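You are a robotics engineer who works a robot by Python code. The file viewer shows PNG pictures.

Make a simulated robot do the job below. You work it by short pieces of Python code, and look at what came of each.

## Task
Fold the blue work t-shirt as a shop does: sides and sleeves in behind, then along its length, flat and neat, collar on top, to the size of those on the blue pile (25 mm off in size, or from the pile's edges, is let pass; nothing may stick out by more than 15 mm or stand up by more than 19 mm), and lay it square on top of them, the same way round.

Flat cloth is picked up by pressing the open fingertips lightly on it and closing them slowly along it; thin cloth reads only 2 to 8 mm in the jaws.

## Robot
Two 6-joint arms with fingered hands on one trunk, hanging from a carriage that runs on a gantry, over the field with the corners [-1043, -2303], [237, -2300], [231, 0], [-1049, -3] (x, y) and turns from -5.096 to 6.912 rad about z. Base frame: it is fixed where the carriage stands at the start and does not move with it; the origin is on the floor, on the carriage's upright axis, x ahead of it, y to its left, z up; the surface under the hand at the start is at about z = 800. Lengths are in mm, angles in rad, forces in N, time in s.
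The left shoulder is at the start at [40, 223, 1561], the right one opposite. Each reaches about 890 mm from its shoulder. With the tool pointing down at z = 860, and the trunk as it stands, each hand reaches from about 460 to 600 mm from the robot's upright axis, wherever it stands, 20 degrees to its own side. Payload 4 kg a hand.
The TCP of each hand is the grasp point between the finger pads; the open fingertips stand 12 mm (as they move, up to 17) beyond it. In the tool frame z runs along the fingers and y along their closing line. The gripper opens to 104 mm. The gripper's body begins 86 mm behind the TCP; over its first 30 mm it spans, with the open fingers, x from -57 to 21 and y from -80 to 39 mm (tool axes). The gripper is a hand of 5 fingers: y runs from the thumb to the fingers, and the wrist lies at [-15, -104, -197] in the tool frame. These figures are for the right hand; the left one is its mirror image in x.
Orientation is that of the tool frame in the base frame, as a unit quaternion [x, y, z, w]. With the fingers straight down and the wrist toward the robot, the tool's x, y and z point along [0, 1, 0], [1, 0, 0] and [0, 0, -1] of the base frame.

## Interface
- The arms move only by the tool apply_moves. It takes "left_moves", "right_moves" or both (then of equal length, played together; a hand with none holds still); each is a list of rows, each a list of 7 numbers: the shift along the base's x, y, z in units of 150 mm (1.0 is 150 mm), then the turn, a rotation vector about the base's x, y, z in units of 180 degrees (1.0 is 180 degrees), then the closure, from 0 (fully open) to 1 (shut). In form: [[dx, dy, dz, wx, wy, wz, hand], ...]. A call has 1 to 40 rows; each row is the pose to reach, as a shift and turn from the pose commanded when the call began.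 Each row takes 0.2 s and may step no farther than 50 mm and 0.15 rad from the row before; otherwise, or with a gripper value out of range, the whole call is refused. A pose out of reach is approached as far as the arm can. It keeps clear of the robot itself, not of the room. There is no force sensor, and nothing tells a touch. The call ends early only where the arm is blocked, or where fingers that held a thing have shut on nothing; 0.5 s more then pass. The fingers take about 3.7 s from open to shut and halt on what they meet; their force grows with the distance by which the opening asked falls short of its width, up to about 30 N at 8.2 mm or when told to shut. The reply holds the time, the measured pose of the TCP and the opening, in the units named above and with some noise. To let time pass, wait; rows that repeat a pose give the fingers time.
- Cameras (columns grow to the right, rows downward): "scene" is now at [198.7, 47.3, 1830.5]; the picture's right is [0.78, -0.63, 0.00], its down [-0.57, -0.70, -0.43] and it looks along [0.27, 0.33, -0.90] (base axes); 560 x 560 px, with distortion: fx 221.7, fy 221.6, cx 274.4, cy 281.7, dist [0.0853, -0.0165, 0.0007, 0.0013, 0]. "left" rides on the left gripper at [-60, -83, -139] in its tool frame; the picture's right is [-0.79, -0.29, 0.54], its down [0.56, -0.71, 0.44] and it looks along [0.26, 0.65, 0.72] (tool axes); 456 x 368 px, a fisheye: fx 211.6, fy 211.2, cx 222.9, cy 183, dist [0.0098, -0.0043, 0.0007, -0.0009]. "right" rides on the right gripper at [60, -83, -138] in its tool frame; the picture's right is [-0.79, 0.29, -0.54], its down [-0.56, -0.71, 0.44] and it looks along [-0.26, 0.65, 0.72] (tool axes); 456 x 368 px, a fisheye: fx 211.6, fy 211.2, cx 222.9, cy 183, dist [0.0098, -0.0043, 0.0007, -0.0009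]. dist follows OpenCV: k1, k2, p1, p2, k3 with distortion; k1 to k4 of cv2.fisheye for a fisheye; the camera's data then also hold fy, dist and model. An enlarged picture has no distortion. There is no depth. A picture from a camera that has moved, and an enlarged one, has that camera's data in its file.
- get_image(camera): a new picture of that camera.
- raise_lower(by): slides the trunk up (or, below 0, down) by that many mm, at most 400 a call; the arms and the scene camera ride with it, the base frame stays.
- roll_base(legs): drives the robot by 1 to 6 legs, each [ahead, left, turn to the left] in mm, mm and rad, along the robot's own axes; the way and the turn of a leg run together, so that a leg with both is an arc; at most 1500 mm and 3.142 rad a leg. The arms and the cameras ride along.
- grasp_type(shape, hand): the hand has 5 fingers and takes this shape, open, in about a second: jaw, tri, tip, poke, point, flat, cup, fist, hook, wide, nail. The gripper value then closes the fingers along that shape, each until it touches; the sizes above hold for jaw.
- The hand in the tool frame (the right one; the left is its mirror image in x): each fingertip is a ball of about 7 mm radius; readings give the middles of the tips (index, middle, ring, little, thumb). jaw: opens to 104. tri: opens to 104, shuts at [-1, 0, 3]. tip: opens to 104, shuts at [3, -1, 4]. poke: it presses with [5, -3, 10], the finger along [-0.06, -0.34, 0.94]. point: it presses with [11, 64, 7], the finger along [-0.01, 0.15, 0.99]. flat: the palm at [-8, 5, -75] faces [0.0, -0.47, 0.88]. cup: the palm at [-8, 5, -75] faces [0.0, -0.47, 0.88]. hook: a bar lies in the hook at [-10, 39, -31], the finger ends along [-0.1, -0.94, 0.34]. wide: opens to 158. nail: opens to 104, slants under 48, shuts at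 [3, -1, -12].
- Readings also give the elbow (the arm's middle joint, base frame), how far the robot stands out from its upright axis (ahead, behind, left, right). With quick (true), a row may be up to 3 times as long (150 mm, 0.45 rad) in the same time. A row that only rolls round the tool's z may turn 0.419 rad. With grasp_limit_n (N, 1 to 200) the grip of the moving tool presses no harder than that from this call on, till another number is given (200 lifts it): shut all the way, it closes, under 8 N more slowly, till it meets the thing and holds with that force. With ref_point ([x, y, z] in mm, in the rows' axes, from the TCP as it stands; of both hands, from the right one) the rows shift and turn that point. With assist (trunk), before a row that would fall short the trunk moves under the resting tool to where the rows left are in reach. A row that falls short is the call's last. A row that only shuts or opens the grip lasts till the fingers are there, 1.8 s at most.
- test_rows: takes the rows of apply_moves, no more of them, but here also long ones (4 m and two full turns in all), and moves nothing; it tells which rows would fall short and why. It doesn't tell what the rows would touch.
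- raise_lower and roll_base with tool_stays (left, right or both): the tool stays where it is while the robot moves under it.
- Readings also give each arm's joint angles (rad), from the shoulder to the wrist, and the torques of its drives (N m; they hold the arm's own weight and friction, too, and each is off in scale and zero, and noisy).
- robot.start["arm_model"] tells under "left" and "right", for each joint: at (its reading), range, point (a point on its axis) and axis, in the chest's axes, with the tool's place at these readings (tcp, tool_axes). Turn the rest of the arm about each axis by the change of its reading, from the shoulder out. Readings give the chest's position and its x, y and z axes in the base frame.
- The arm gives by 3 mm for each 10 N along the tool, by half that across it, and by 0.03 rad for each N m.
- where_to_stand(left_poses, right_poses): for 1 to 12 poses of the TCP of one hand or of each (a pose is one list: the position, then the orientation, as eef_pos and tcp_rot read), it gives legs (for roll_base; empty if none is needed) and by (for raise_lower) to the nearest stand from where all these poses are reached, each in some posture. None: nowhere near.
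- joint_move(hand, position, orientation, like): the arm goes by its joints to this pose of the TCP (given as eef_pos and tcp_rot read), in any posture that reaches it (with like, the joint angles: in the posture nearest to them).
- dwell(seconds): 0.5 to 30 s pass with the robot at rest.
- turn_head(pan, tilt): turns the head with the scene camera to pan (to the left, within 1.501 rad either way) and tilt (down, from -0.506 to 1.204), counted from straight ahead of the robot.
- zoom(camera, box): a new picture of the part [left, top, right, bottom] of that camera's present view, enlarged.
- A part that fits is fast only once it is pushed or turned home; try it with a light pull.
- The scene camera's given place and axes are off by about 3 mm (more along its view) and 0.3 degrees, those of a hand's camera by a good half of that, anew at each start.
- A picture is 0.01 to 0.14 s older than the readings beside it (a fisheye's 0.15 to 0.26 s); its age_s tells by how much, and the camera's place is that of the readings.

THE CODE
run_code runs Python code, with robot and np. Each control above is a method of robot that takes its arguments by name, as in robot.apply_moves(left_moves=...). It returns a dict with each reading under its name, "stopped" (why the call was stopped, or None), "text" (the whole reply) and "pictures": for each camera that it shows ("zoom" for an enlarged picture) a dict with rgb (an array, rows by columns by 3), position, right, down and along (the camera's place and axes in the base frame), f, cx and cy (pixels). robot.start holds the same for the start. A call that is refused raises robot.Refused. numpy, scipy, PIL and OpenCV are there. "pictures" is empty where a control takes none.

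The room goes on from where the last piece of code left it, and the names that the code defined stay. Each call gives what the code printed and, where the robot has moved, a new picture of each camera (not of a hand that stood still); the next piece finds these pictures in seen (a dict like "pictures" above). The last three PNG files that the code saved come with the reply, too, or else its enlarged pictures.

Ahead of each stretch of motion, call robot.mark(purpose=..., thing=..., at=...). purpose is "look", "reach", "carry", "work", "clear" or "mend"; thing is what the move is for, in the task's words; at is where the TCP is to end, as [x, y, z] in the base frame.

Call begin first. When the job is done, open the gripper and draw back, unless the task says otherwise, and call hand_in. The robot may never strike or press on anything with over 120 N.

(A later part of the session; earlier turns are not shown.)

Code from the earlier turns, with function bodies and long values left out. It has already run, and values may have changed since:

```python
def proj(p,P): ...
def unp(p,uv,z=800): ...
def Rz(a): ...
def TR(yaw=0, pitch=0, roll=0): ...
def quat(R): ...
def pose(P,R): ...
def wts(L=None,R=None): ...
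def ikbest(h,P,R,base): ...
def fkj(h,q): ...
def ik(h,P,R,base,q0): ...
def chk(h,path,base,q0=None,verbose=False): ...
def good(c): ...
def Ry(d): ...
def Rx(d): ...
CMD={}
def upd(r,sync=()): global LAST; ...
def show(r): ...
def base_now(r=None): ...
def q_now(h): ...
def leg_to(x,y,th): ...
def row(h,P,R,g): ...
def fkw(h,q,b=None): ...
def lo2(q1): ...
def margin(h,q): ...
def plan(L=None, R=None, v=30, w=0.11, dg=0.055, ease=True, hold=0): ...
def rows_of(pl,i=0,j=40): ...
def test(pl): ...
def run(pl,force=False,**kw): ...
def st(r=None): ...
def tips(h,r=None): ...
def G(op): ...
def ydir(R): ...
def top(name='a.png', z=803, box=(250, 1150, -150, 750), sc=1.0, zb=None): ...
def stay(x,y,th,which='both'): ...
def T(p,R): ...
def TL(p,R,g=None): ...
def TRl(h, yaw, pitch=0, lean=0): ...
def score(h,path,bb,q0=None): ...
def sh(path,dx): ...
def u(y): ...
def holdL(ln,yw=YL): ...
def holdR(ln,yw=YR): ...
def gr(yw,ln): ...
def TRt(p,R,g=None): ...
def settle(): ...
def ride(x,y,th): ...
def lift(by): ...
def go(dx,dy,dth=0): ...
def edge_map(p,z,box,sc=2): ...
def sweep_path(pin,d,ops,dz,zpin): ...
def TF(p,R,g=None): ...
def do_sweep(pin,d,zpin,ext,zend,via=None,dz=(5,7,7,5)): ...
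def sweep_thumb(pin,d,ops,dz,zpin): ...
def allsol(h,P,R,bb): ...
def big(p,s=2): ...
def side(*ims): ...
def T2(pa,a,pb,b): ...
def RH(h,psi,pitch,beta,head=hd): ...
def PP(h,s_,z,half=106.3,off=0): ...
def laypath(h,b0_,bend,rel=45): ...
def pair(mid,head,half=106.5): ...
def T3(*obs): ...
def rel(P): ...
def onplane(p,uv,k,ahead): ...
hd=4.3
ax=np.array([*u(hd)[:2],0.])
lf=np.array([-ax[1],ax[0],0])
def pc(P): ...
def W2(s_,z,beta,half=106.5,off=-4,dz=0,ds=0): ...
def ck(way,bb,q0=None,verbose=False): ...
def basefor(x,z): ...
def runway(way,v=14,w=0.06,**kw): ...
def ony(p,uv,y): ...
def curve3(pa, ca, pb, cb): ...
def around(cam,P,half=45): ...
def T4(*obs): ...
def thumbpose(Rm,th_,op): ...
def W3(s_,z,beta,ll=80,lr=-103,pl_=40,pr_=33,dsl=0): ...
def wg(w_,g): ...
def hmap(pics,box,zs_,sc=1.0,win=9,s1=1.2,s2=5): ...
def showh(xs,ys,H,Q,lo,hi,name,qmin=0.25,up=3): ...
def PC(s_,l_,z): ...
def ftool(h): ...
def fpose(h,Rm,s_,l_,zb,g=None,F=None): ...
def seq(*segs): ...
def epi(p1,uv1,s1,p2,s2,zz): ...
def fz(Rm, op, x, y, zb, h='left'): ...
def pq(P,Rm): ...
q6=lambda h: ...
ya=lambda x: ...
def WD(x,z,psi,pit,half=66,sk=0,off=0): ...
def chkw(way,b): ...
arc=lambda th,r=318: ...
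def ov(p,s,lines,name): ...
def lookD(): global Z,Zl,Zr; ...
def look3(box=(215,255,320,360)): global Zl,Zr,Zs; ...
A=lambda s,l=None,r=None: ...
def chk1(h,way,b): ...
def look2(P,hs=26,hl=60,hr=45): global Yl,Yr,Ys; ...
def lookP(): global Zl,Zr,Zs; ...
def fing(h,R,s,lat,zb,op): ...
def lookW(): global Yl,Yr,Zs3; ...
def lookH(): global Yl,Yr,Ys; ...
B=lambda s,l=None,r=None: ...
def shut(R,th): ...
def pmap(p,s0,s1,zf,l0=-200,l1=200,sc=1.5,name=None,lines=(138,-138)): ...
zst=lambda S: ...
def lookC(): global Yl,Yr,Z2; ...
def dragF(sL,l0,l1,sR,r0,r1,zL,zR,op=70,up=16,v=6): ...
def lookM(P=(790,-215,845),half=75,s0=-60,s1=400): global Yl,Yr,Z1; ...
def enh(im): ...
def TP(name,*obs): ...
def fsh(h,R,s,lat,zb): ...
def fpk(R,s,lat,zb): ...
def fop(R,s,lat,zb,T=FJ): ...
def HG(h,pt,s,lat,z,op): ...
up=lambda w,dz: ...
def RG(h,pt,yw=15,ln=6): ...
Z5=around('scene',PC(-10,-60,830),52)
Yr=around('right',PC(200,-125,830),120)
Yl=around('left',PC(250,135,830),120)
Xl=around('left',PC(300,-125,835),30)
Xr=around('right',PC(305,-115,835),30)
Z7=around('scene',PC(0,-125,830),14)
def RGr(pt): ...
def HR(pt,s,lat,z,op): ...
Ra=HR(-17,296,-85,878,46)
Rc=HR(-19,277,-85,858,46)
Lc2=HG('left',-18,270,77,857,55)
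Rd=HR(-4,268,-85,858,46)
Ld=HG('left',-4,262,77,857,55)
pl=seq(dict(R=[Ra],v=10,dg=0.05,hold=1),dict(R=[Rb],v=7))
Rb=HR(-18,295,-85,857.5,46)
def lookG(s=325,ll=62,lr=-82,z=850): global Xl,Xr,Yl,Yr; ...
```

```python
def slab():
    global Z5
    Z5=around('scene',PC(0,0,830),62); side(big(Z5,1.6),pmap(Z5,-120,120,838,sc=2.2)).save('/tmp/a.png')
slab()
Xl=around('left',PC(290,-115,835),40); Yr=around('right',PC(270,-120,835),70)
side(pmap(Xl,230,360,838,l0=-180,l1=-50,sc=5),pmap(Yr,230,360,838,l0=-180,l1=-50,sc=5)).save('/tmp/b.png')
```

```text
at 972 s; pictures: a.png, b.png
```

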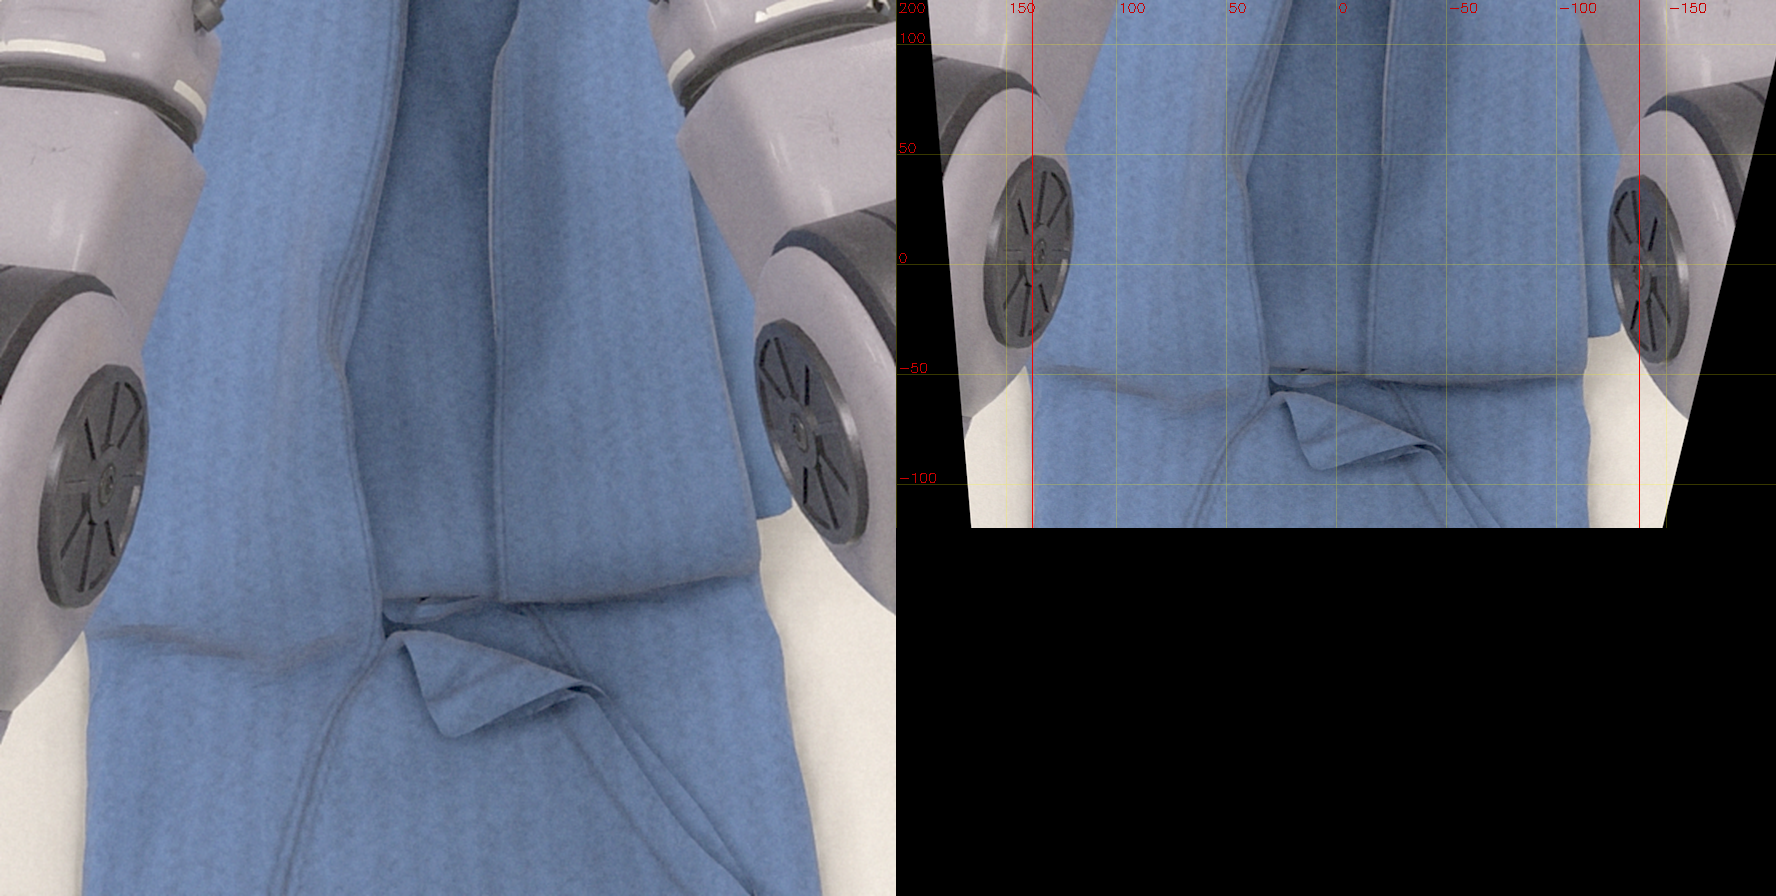

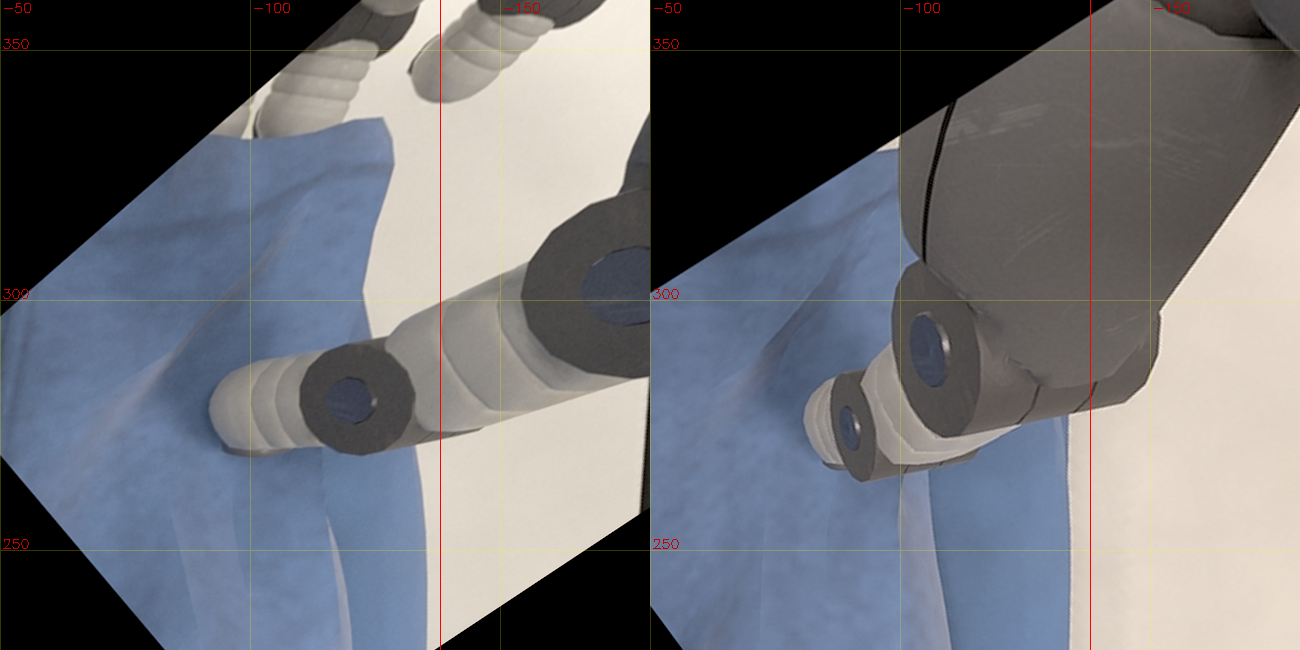

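```python
Le=HG('left',-16,282,76,857,55); Re=HR(-17,289,-86,858,46)
robot.mark(purpose='mend',thing='blue pile',at=[float(v) for v in Le[0]])
run(plan(L=[Le],R=[Re],v=4,w=0.04)); st()
for h in ('left','right'): print(np.round([pc(p) for p in tips(h)]))
lookG(); slab()
```

```text
left pos [914.0, -134.4, 849.7] err [ 0.1 -0.1 -0.4] open 55.0 q [1.066, -0.272, 0.0, 0.492, -0.03, -1.213, 0.009] tq [27.16, -3.13, 0.0, 11.06, -1.05, 0.5, -0.04]
right pos [928.4, -285.2, 851.9] err [-0.4 -0.6  0.1] open 46.2 q [1.03, -0.244, 0.0, 0.572, -0.038, -1.25, 0.183] tq [17.78, -3.48, 0.28, 5.97, -0.98, 0.59, 0.2]
base [ 2.2710e+02 -2.5370e+02  7.5000e-02  1.2343e+03] t 973.7
[[345.  49. 837.]
 [350.  68. 835.]
 [355.  86. 837.]
 [363. 107. 846.]
 [283.  76. 856.]]
[[ 345.  -74.  840.]
 [ 348.  -91.  838.]
 [ 348. -111.  840.]
 [ 354. -133.  847.]
 [ 288.  -87.  858.]]
at 974 s; pictures: scene, right, left, b.png, a.png
```

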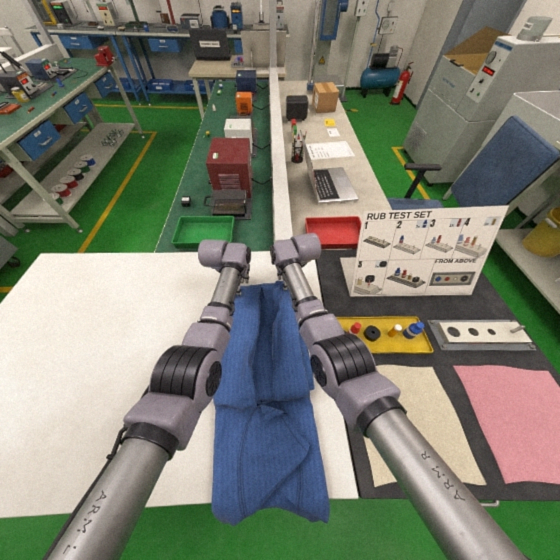

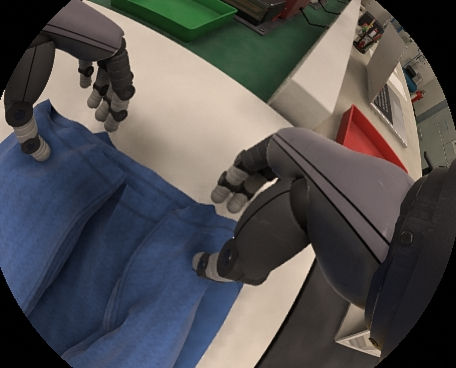

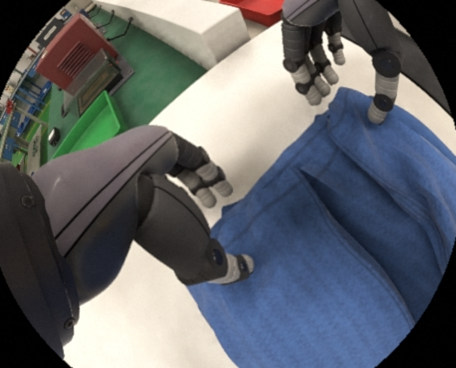

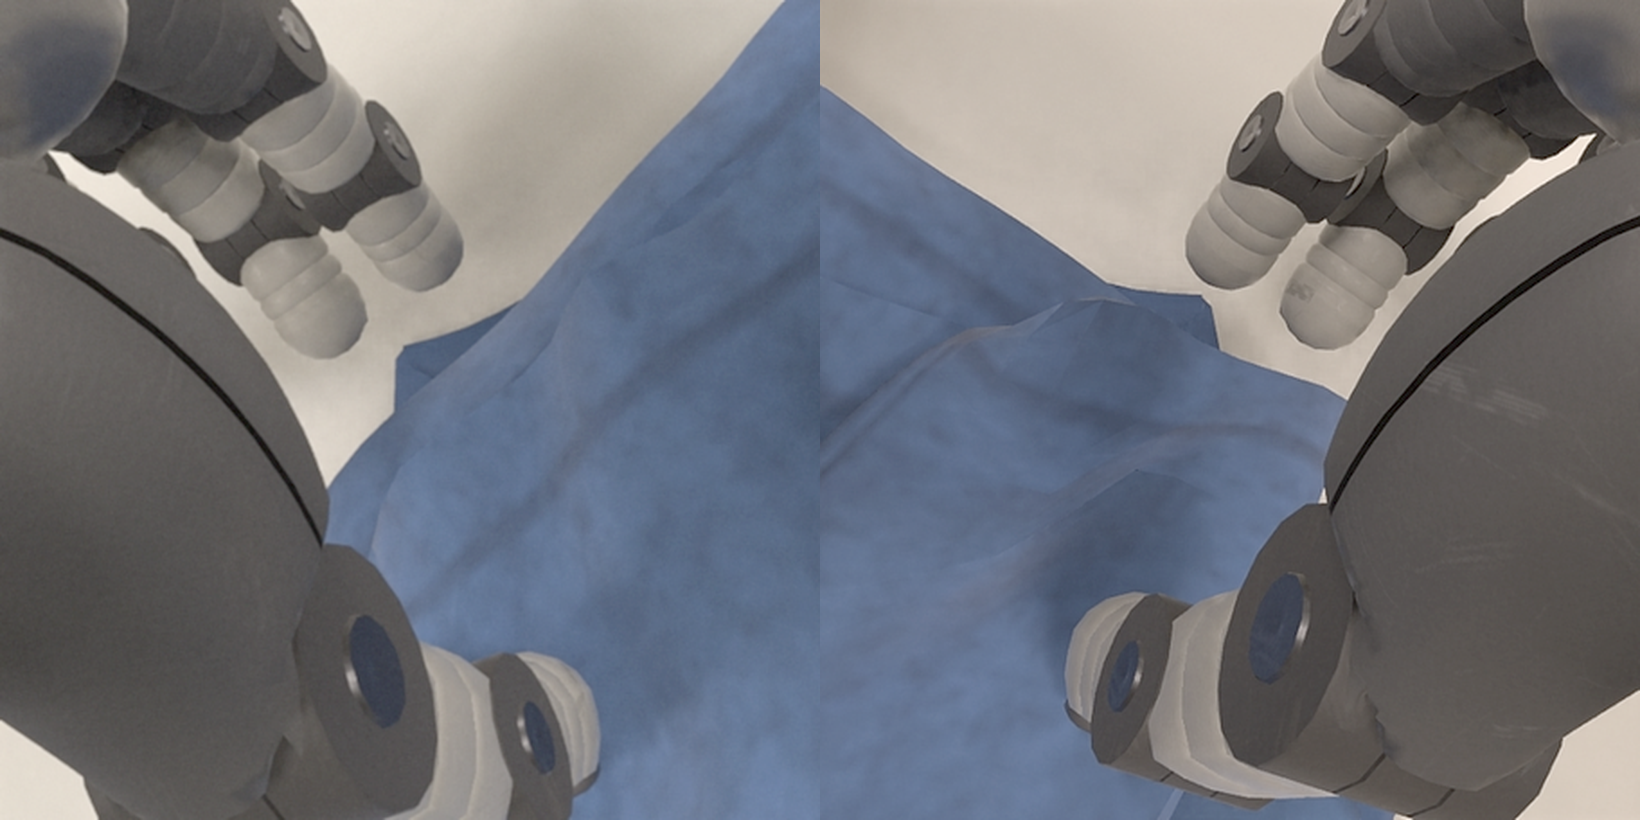

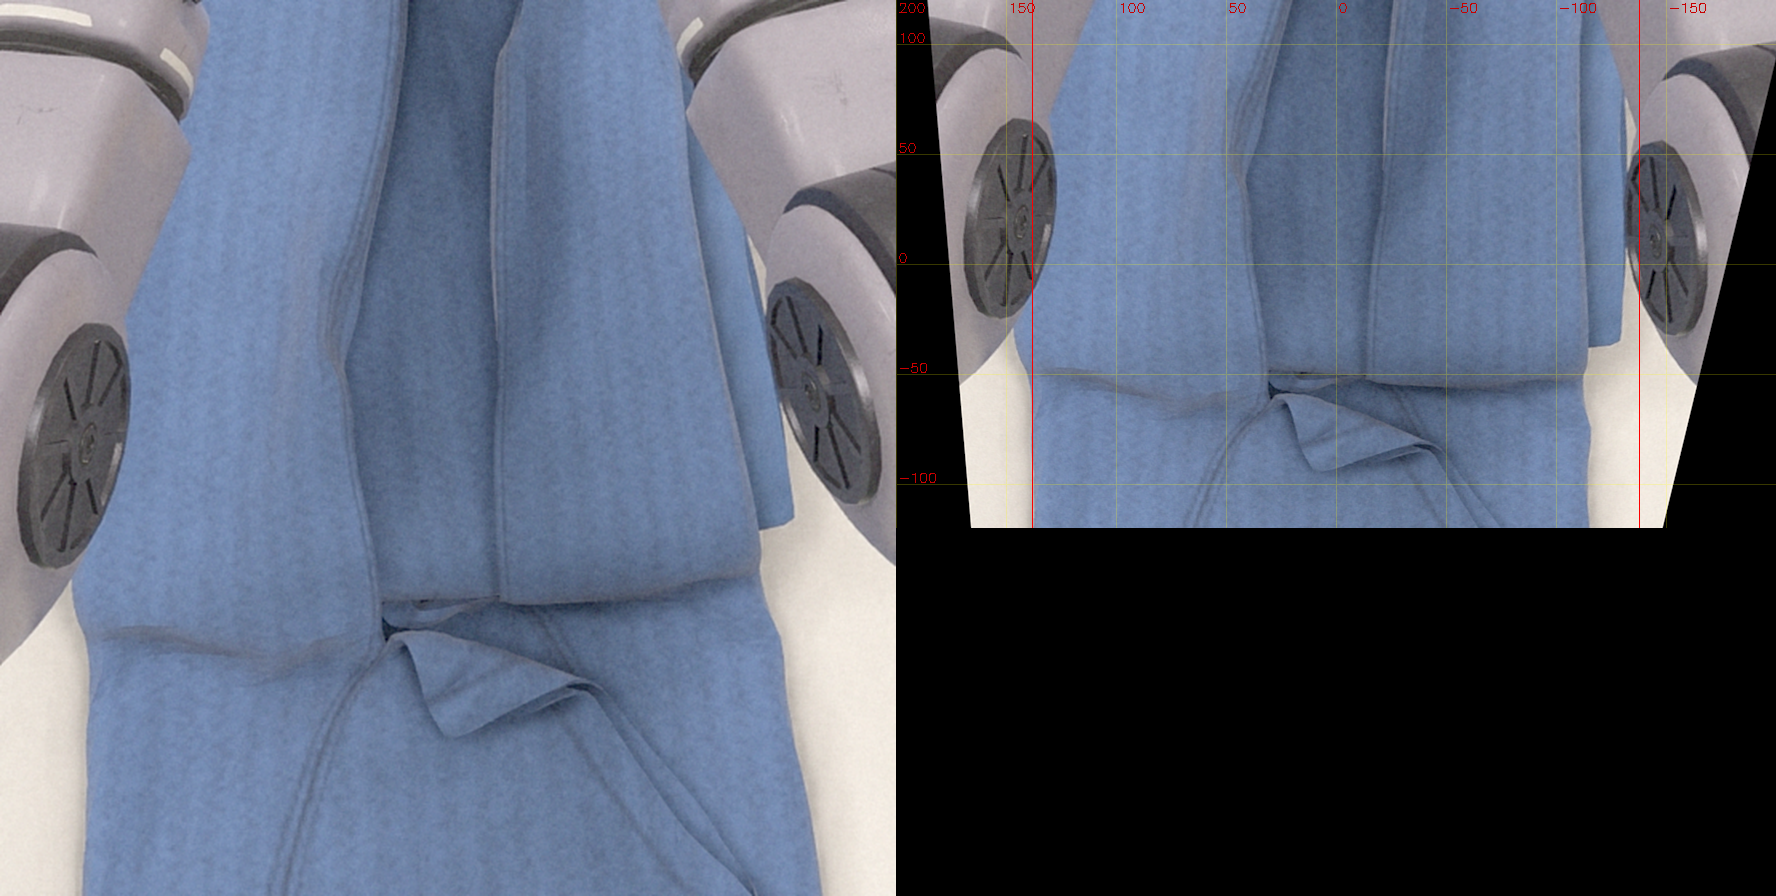

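```python
Xl=around('left',PC(330,-65,835),40); Xr=around('right',PC(330,70,835),40); side(big(Xl,1.8),big(Xr,1.8)).save('/tmp/a.png')
for z in (810,820,830,840):
    a=unp(Yl,np.array([402,346])/1.8,z); b=unp(Yr,np.array([383,296])/1.8,z)
    print(z,np.round(pc(a)),np.round(proj(Xr,a)*1.8),'|',np.round(pc(b)),np.round(proj(Xl,b)*1.8))
Z1=around('scene',PC(310,0,840),30); pmap(Z1,230,380,838,l0=-150,l1=150,sc=4).save('/tmp/b.png')
```

```text
810 [346.  65. 810.] [655. 513.] | [346. -78. 810.] [296. 459.]
820 [342.  64. 820.] [630. 502.] | [342. -76. 820.] [314. 434.]
830 [338.  62. 830.] [602. 490.] | [339. -75. 830.] [334. 406.]
840 [334.  60. 840.] [571. 476.] | [336. -74. 840.] [356. 375.]
at 974 s; pictures: a.png, b.png
```

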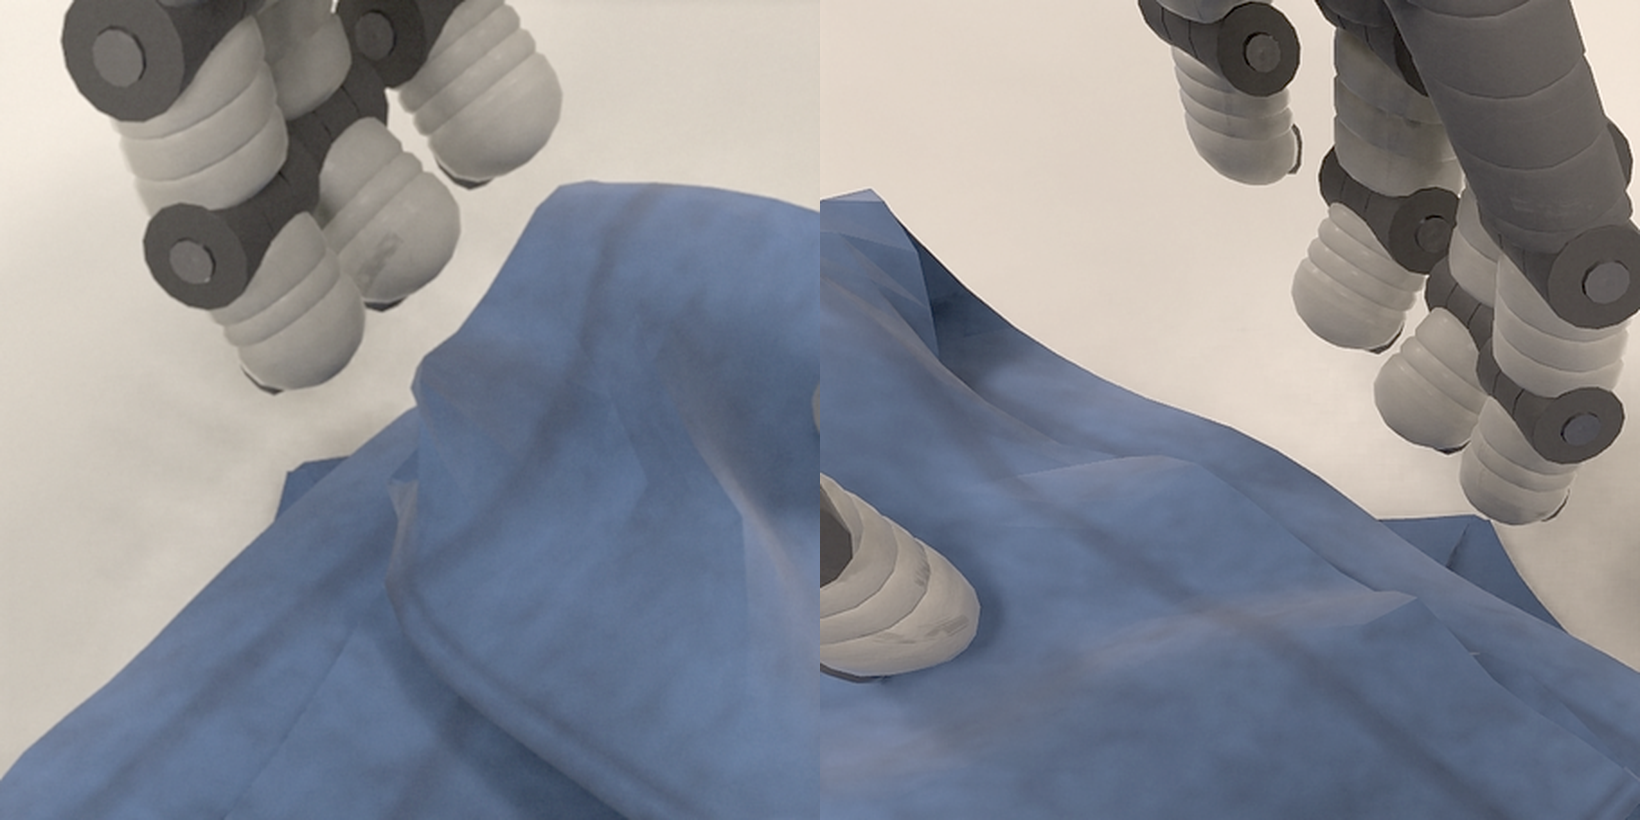

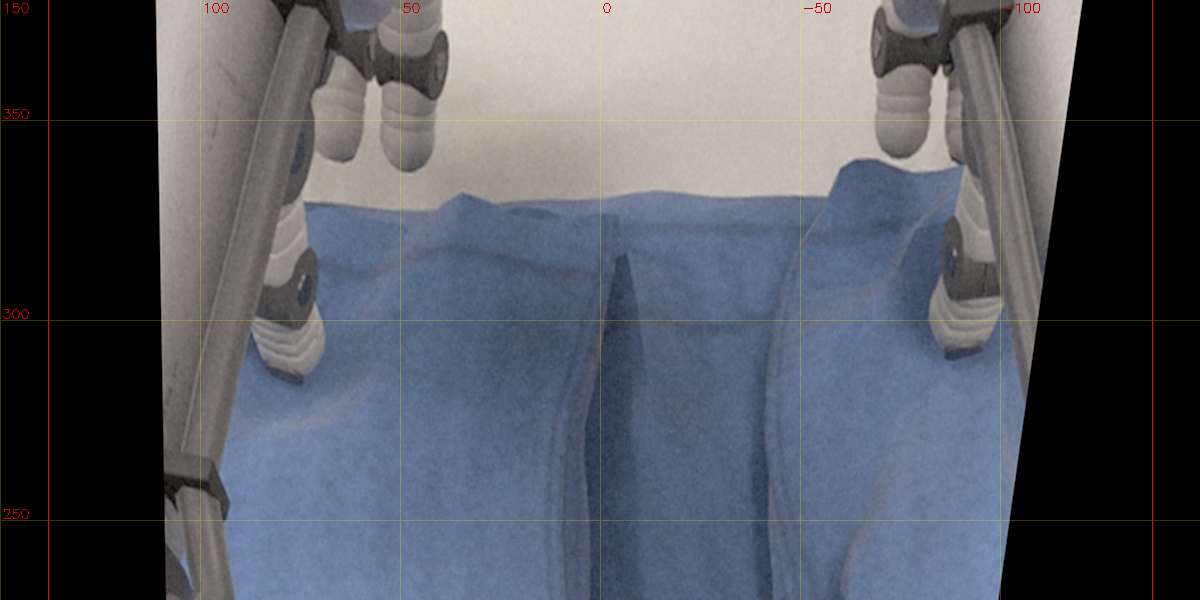

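```python
Yl=around('left',PC(320,50,845),70); Yr=around('right',PC(320,-70,845),70)
side(pmap(Yl,270,370,843,l0=-40,l1=140,sc=4.5),pmap(Yr,270,370,843,l0=-140,l1=40,sc=4.5)).save('/tmp/a.png')
Xl=around('left',PC(320,-50,845),62); Xr=around('right',PC(320,70,845),62)
side(pmap(Xr,270,370,843,l0=-40,l1=140,sc=4.5),pmap(Xl,270,370,843,l0=-140,l1=40,sc=4.5)).save('/tmp/b.png')
print(np.round(pc(Yl['position'])),np.round(pc(Yr['position'])),np.round(pc(Z1['position'])))
```

```text
[ 265.   34. 1011.] [ 279.  -50. 1016.] [-146.   -8. 1516.]
at 974 s; pictures: a.png, b.png
```

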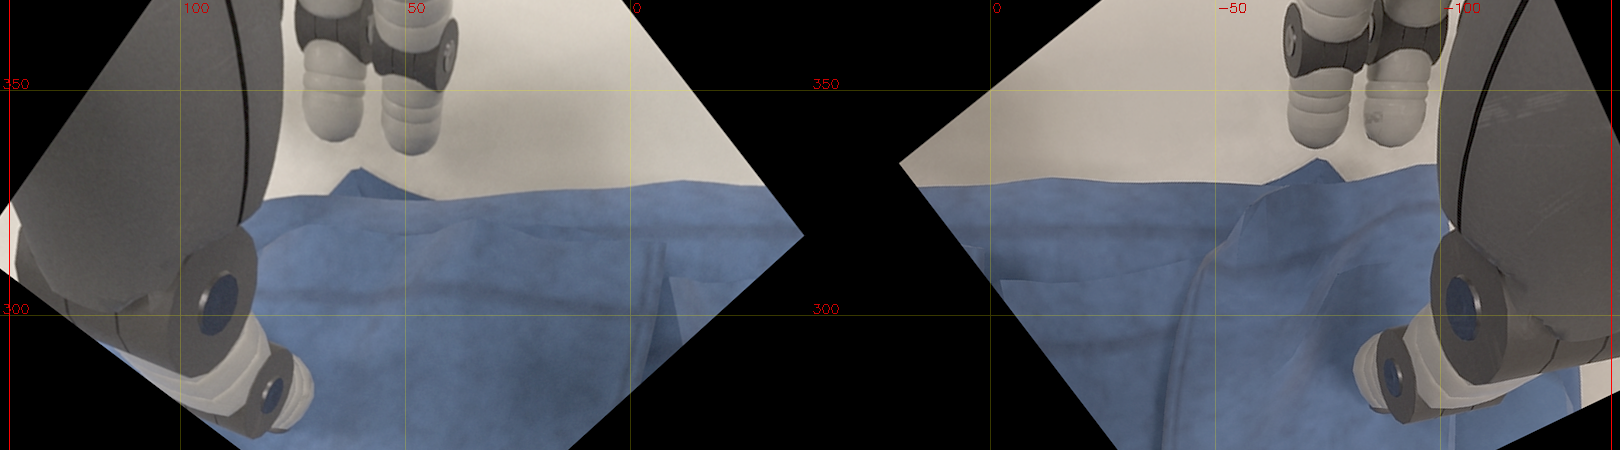

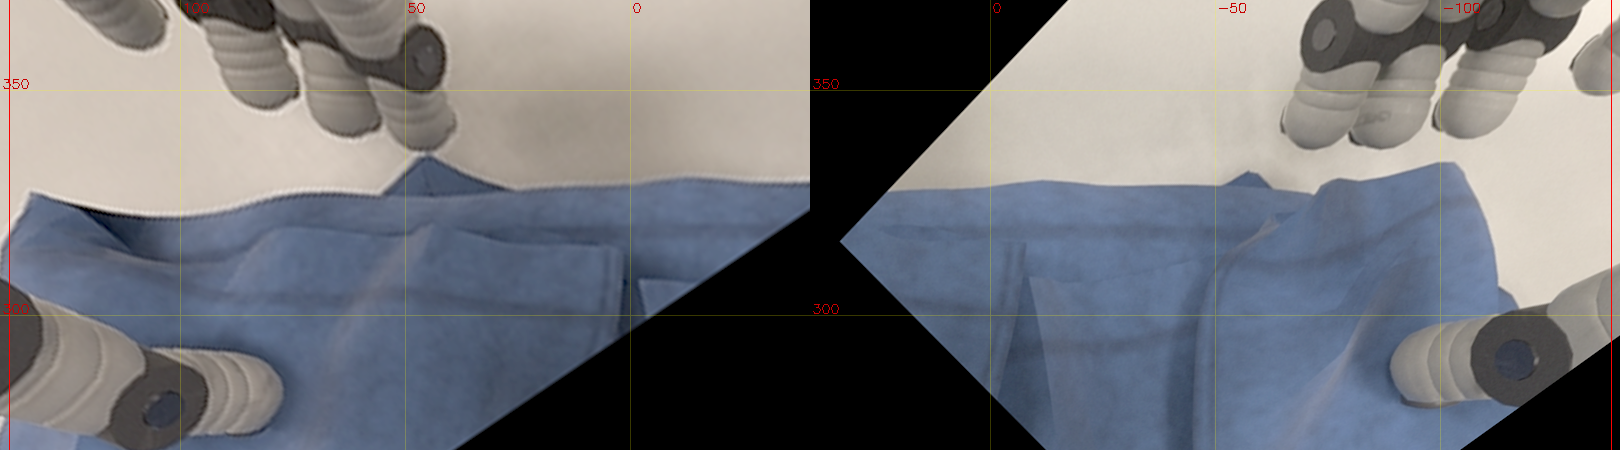

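```python
def RGl(pt): return TRl('left',-5+hd,pt,4)
def HL(pt,s,lat,z,op): return thumbpose(RGl(pt),PC(s,lat,z),op) if op>0 else shut(RGl(pt),PC(s,lat,z))
def RGr(pt): return TRl('right',5+hd,pt,4)
L1=HG('left',-9,280,84,873,55); L2=HL(-5,274,115,875,54); L3=HL(-5,274,116,856.5,54)
R1=HR(-10,284,-88,866,48); R2=HR(-6,279,-90,864,50); R3=HR(-6,279,-90,857.5,50)
L4=HL(-2,286,115,855.5,24); R4=HR(-2,291,-89,856,22)
L5=HL(0,297,114,854.5,0); R5=HR(0,301,-88,855,0)
chk1('left',[L2,L3,L5],base_now()); chk1('right',[R3,R5],base_now())
for w_,h,op in ((L3,'left',54),(L4,'left',24),(L5,'left',0),(R3,'right',50),(R4,'right',22),(R5,'right',0)):
    sg=1 if h=='right' else -1
    print(h,[np.round(pc(w_[0]+w_[1]@np.array([sg*x,op/2+8,zz]))) for x,zz in ((8.5,3),(-10,3),(-28,0))])
print(test(seq(dict(L=[L1,L2,L3],R=[R1,R2,R3],v=10,w=0.06),dict(L=[L4,L5],R=[R4,R5],v=5,dg=0.045))))
```

```text
left [904. -90. 875.] e 0.1 [ 0.77 -0.27  1.08 -0.16 -1.31  0.07] elb [ 510. -100. 1018.] wr [ 817.  -60. 1079.]
left [904. -89. 856.] e 0.0 [ 0.76 -0.26  1.05 -0.16 -1.26  0.07] elb [ 507.  -98. 1014.] wr [ 817.  -59. 1061.]
left [900. -89. 857.] e 0.0 [ 0.68 -0.27  1.17 -0.18 -1.21  0.05] elb [ 488. -104.  996.] wr [ 795.  -59. 1053.]
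right [ 922. -289.  857.] e 0.0 [ 0.8  -0.3   0.97 -0.2  -1.24  0.11] elb [ 531. -352. 1026.] wr [ 844. -330. 1063.]
right [ 919. -289.  858.] e 0.0 [ 0.7  -0.32  1.11 -0.23 -1.18  0.08] elb [ 509. -348. 1005.] wr [ 820. -334. 1054.]
left [array([343., 102., 851.]), array([344., 120., 850.]), array([346., 138., 851.])]
left [array([325., 103., 855.]), array([327., 122., 853.]), array([328., 140., 855.])]
left [array([312., 104., 855.]), array([314., 122., 854.]), array([315., 141., 856.])]
right [array([344., -76., 851.]), array([345., -94., 850.]), array([ 347., -112.,  852.])]
right [array([328., -77., 855.]), array([330., -96., 854.]), array([ 331., -114.,  856.])]
right [array([316., -78., 856.]), array([318., -96., 854.]), array([ 319., -115.,  856.])]
['every row is in reach']
at 974 s; pictures: scene
```

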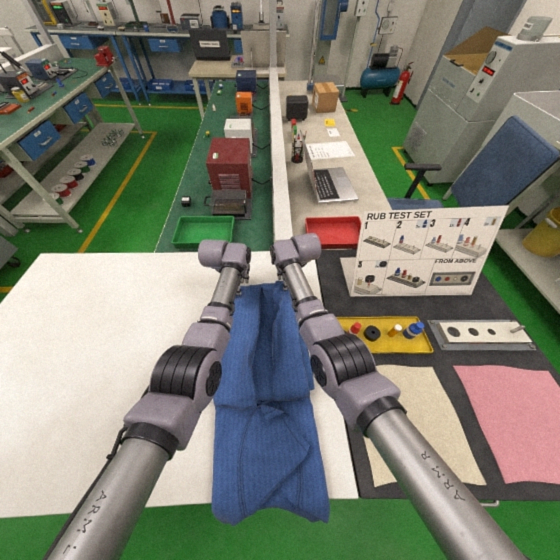

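```python
L2=HL(-5,269,115,875,56); L3=HL(-4.5,269,116,856.5,56)
R2=HR(-6,274,-90,864,54); R3=HR(-5,274,-90,857.5,54)
L4=HL(-5,277,115,855.5,26); R4=HR(-5.5,282,-89,856,24)
L5=HL(-5,288,114,854,0); R5=HR(-5,293,-88,854.5,0)
robot.mark(purpose='reach',thing='hem of the blue t-shirt',at=[float(v) for v in L5[0]])
run(seq(dict(L=[L1,L2,L3],R=[R1,R2,R3],v=10,w=0.06))); st()
run(seq(dict(L=[L4,L5],R=[R4,R5],v=5,dg=0.045,ease=False,hold=3))); st()
for h in ('left','right'): print(np.round([pc(p) for p in tips(h)]))
lookG(300,115,-88,855)
```

```text
left pos [899.4, -89.2, 856.3] err [-0.3  0.2 -0.4] open 55.4 q [0.742, -0.264, 0.0, 1.084, -0.162, -1.271, 0.061] tq [23.87, -3.55, 0.08, 11.66, -1.15, 0.64, -0.01]
right pos [918.5, -289.3, 858.1] err [-0.2 -0.6  0.7] open 52.9 q [0.771, -0.307, 0.0, 1.014, -0.208, -1.244, 0.108] tq [16.06, -5.5, -0.22, 6.76, -1.17, 0.7, 0.1]
base [ 2.2700e+02 -2.5380e+02  7.5000e-02  1.2343e+03] t 976.1
left pos [891.4, -90.0, 856.8] err [ 0.5 -0.4  0.5] open 4.8 q [0.717, -0.272, 0.0, 1.129, -0.173, -1.297, 0.061] tq [23.19, -3.46, 0.12, 10.98, -1.1, 0.62, -0.01]
right pos [910.8, -290.3, 857.7] err [-0.1 -0.6  0.9] open 5.8 q [0.744, -0.314, 0.0, 1.065, -0.216, -1.267, 0.099] tq [15.47, -6.68, -0.16, 5.88, -1.12, 0.72, 0.22]
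base [ 2.2720e+02 -2.5370e+02  7.5000e-02  1.2343e+03] t 981.0
[[307. 106. 852.]
 [306. 122. 853.]
 [304. 139. 853.]
 [308. 157. 864.]
 [298. 112. 858.]]
[[ 310.  -80.  854.]
 [ 312.  -97.  853.]
 [ 308. -113.  855.]
 [ 312. -132.  866.]
 [ 301.  -88.  859.]]
at 981 s; pictures: scene, right, left, a.png, b.png
```

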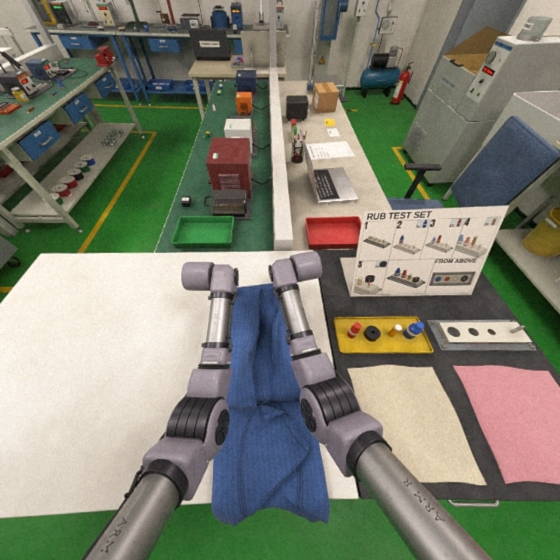

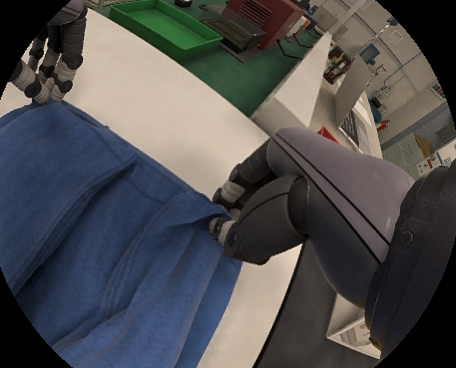

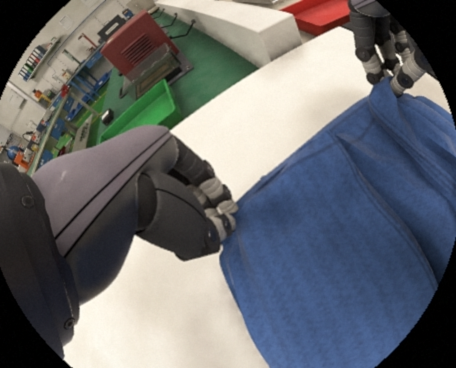

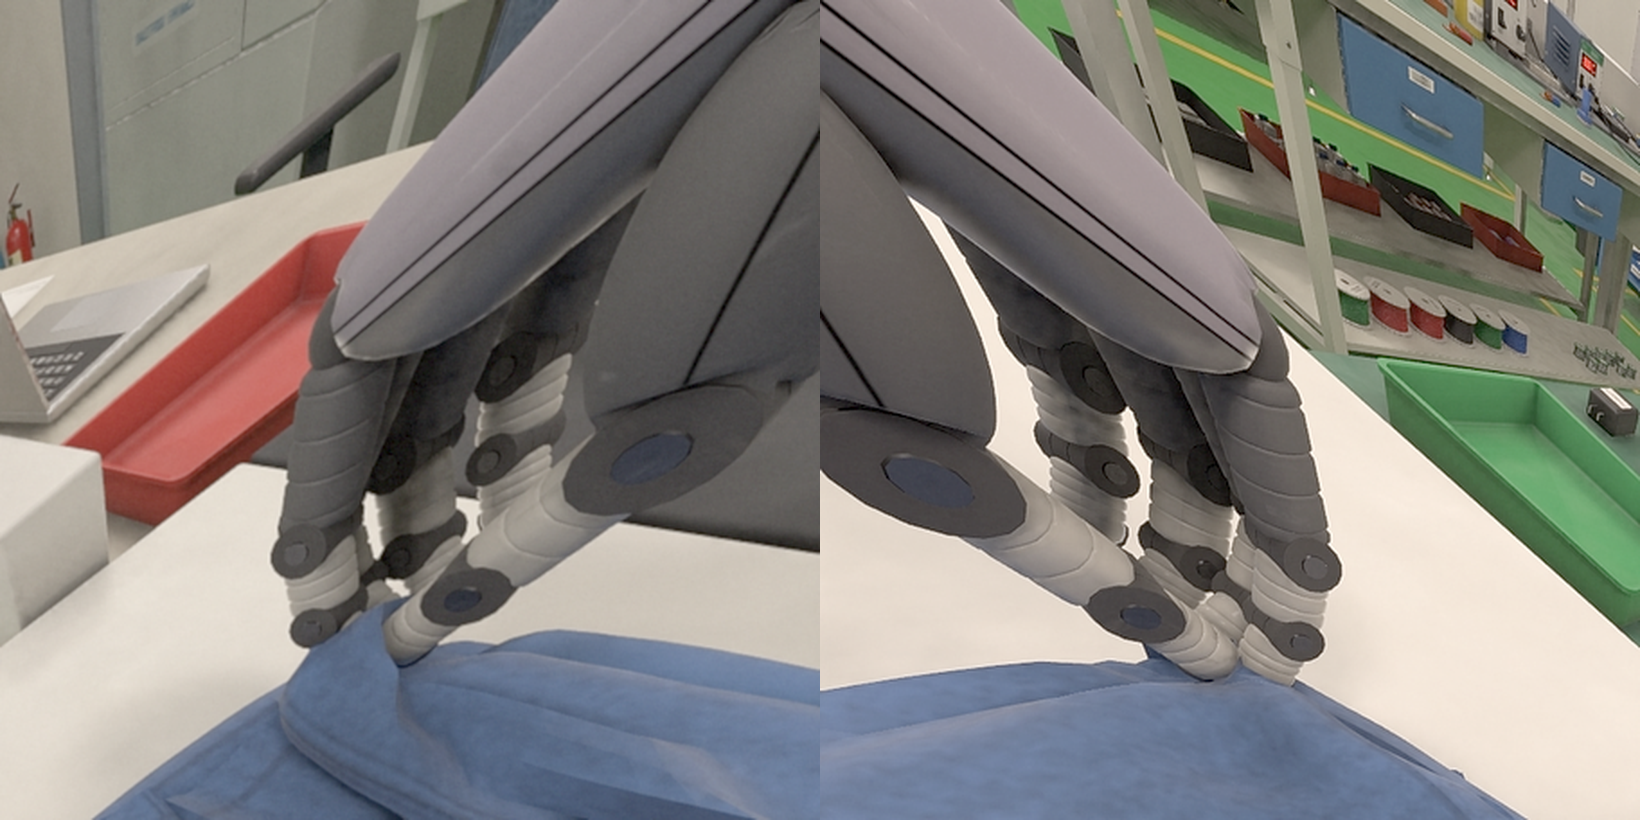

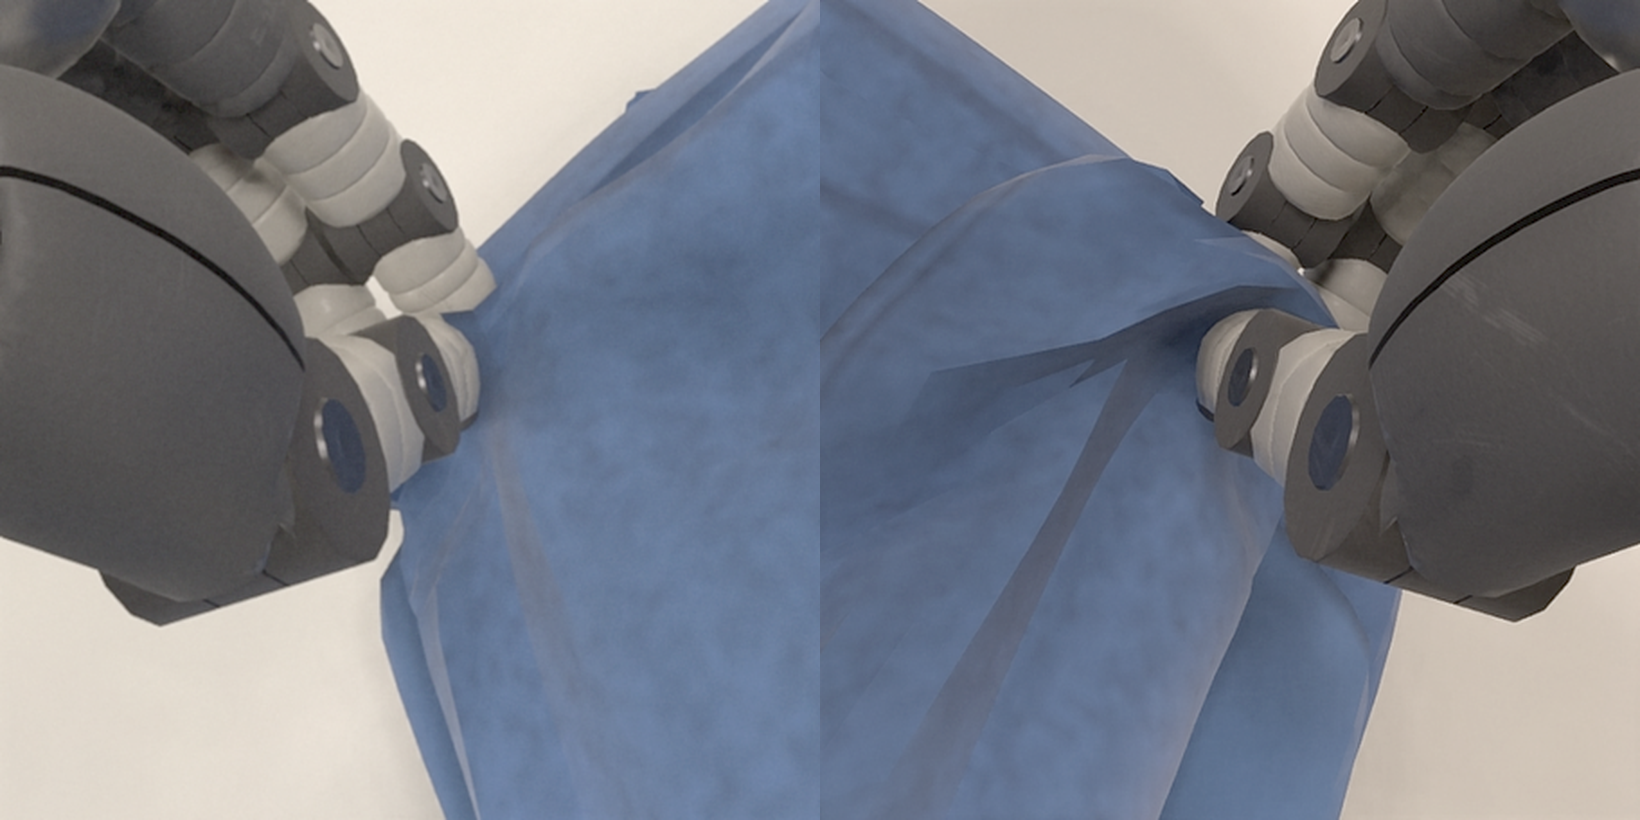

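```python
def mv(h,ds=0,dl=0,dz=0,R_=None,g=None): return (CMD[h]['P']+ax*ds+lf*dl+[0,0,dz],R_,g)
robot.mark(purpose='work',thing='hem of the blue t-shirt',at=[float(v) for v in mv('left',50,0,20)[0]])
run(plan(L=[mv('left',4,0,10),mv('left',14,0,22,RGl(4))],R=[mv('right',4,0,10),mv('right',14,-3,22,RGr(4))],v=6,w=0.05)); st()
lookG(315,115,-88,868)
```

```text
left pos [904.5, -88.9, 878.4] err [-0.3 -0.3  0.1] open 3.0 q [0.667, -0.283, 0.0, 1.237, -0.182, -1.203, 0.031] tq [23.22, -3.93, 0.16, 11.04, -1.08, 0.87, 0.05]
right pos [924.1, -291.7, 878.6] err [-1.  -0.1 -0.2] open 5.1 q [0.684, -0.325, 0.0, 1.187, -0.23, -1.168, 0.063] tq [15.61, -6.46, -0.36, 6.3, -1.12, 1.08, 0.19]
base [ 2.2690e+02 -2.5380e+02  7.5000e-02  1.2343e+03] t 982.9
at 983 s; pictures: scene, right, left, a.png, b.png
```

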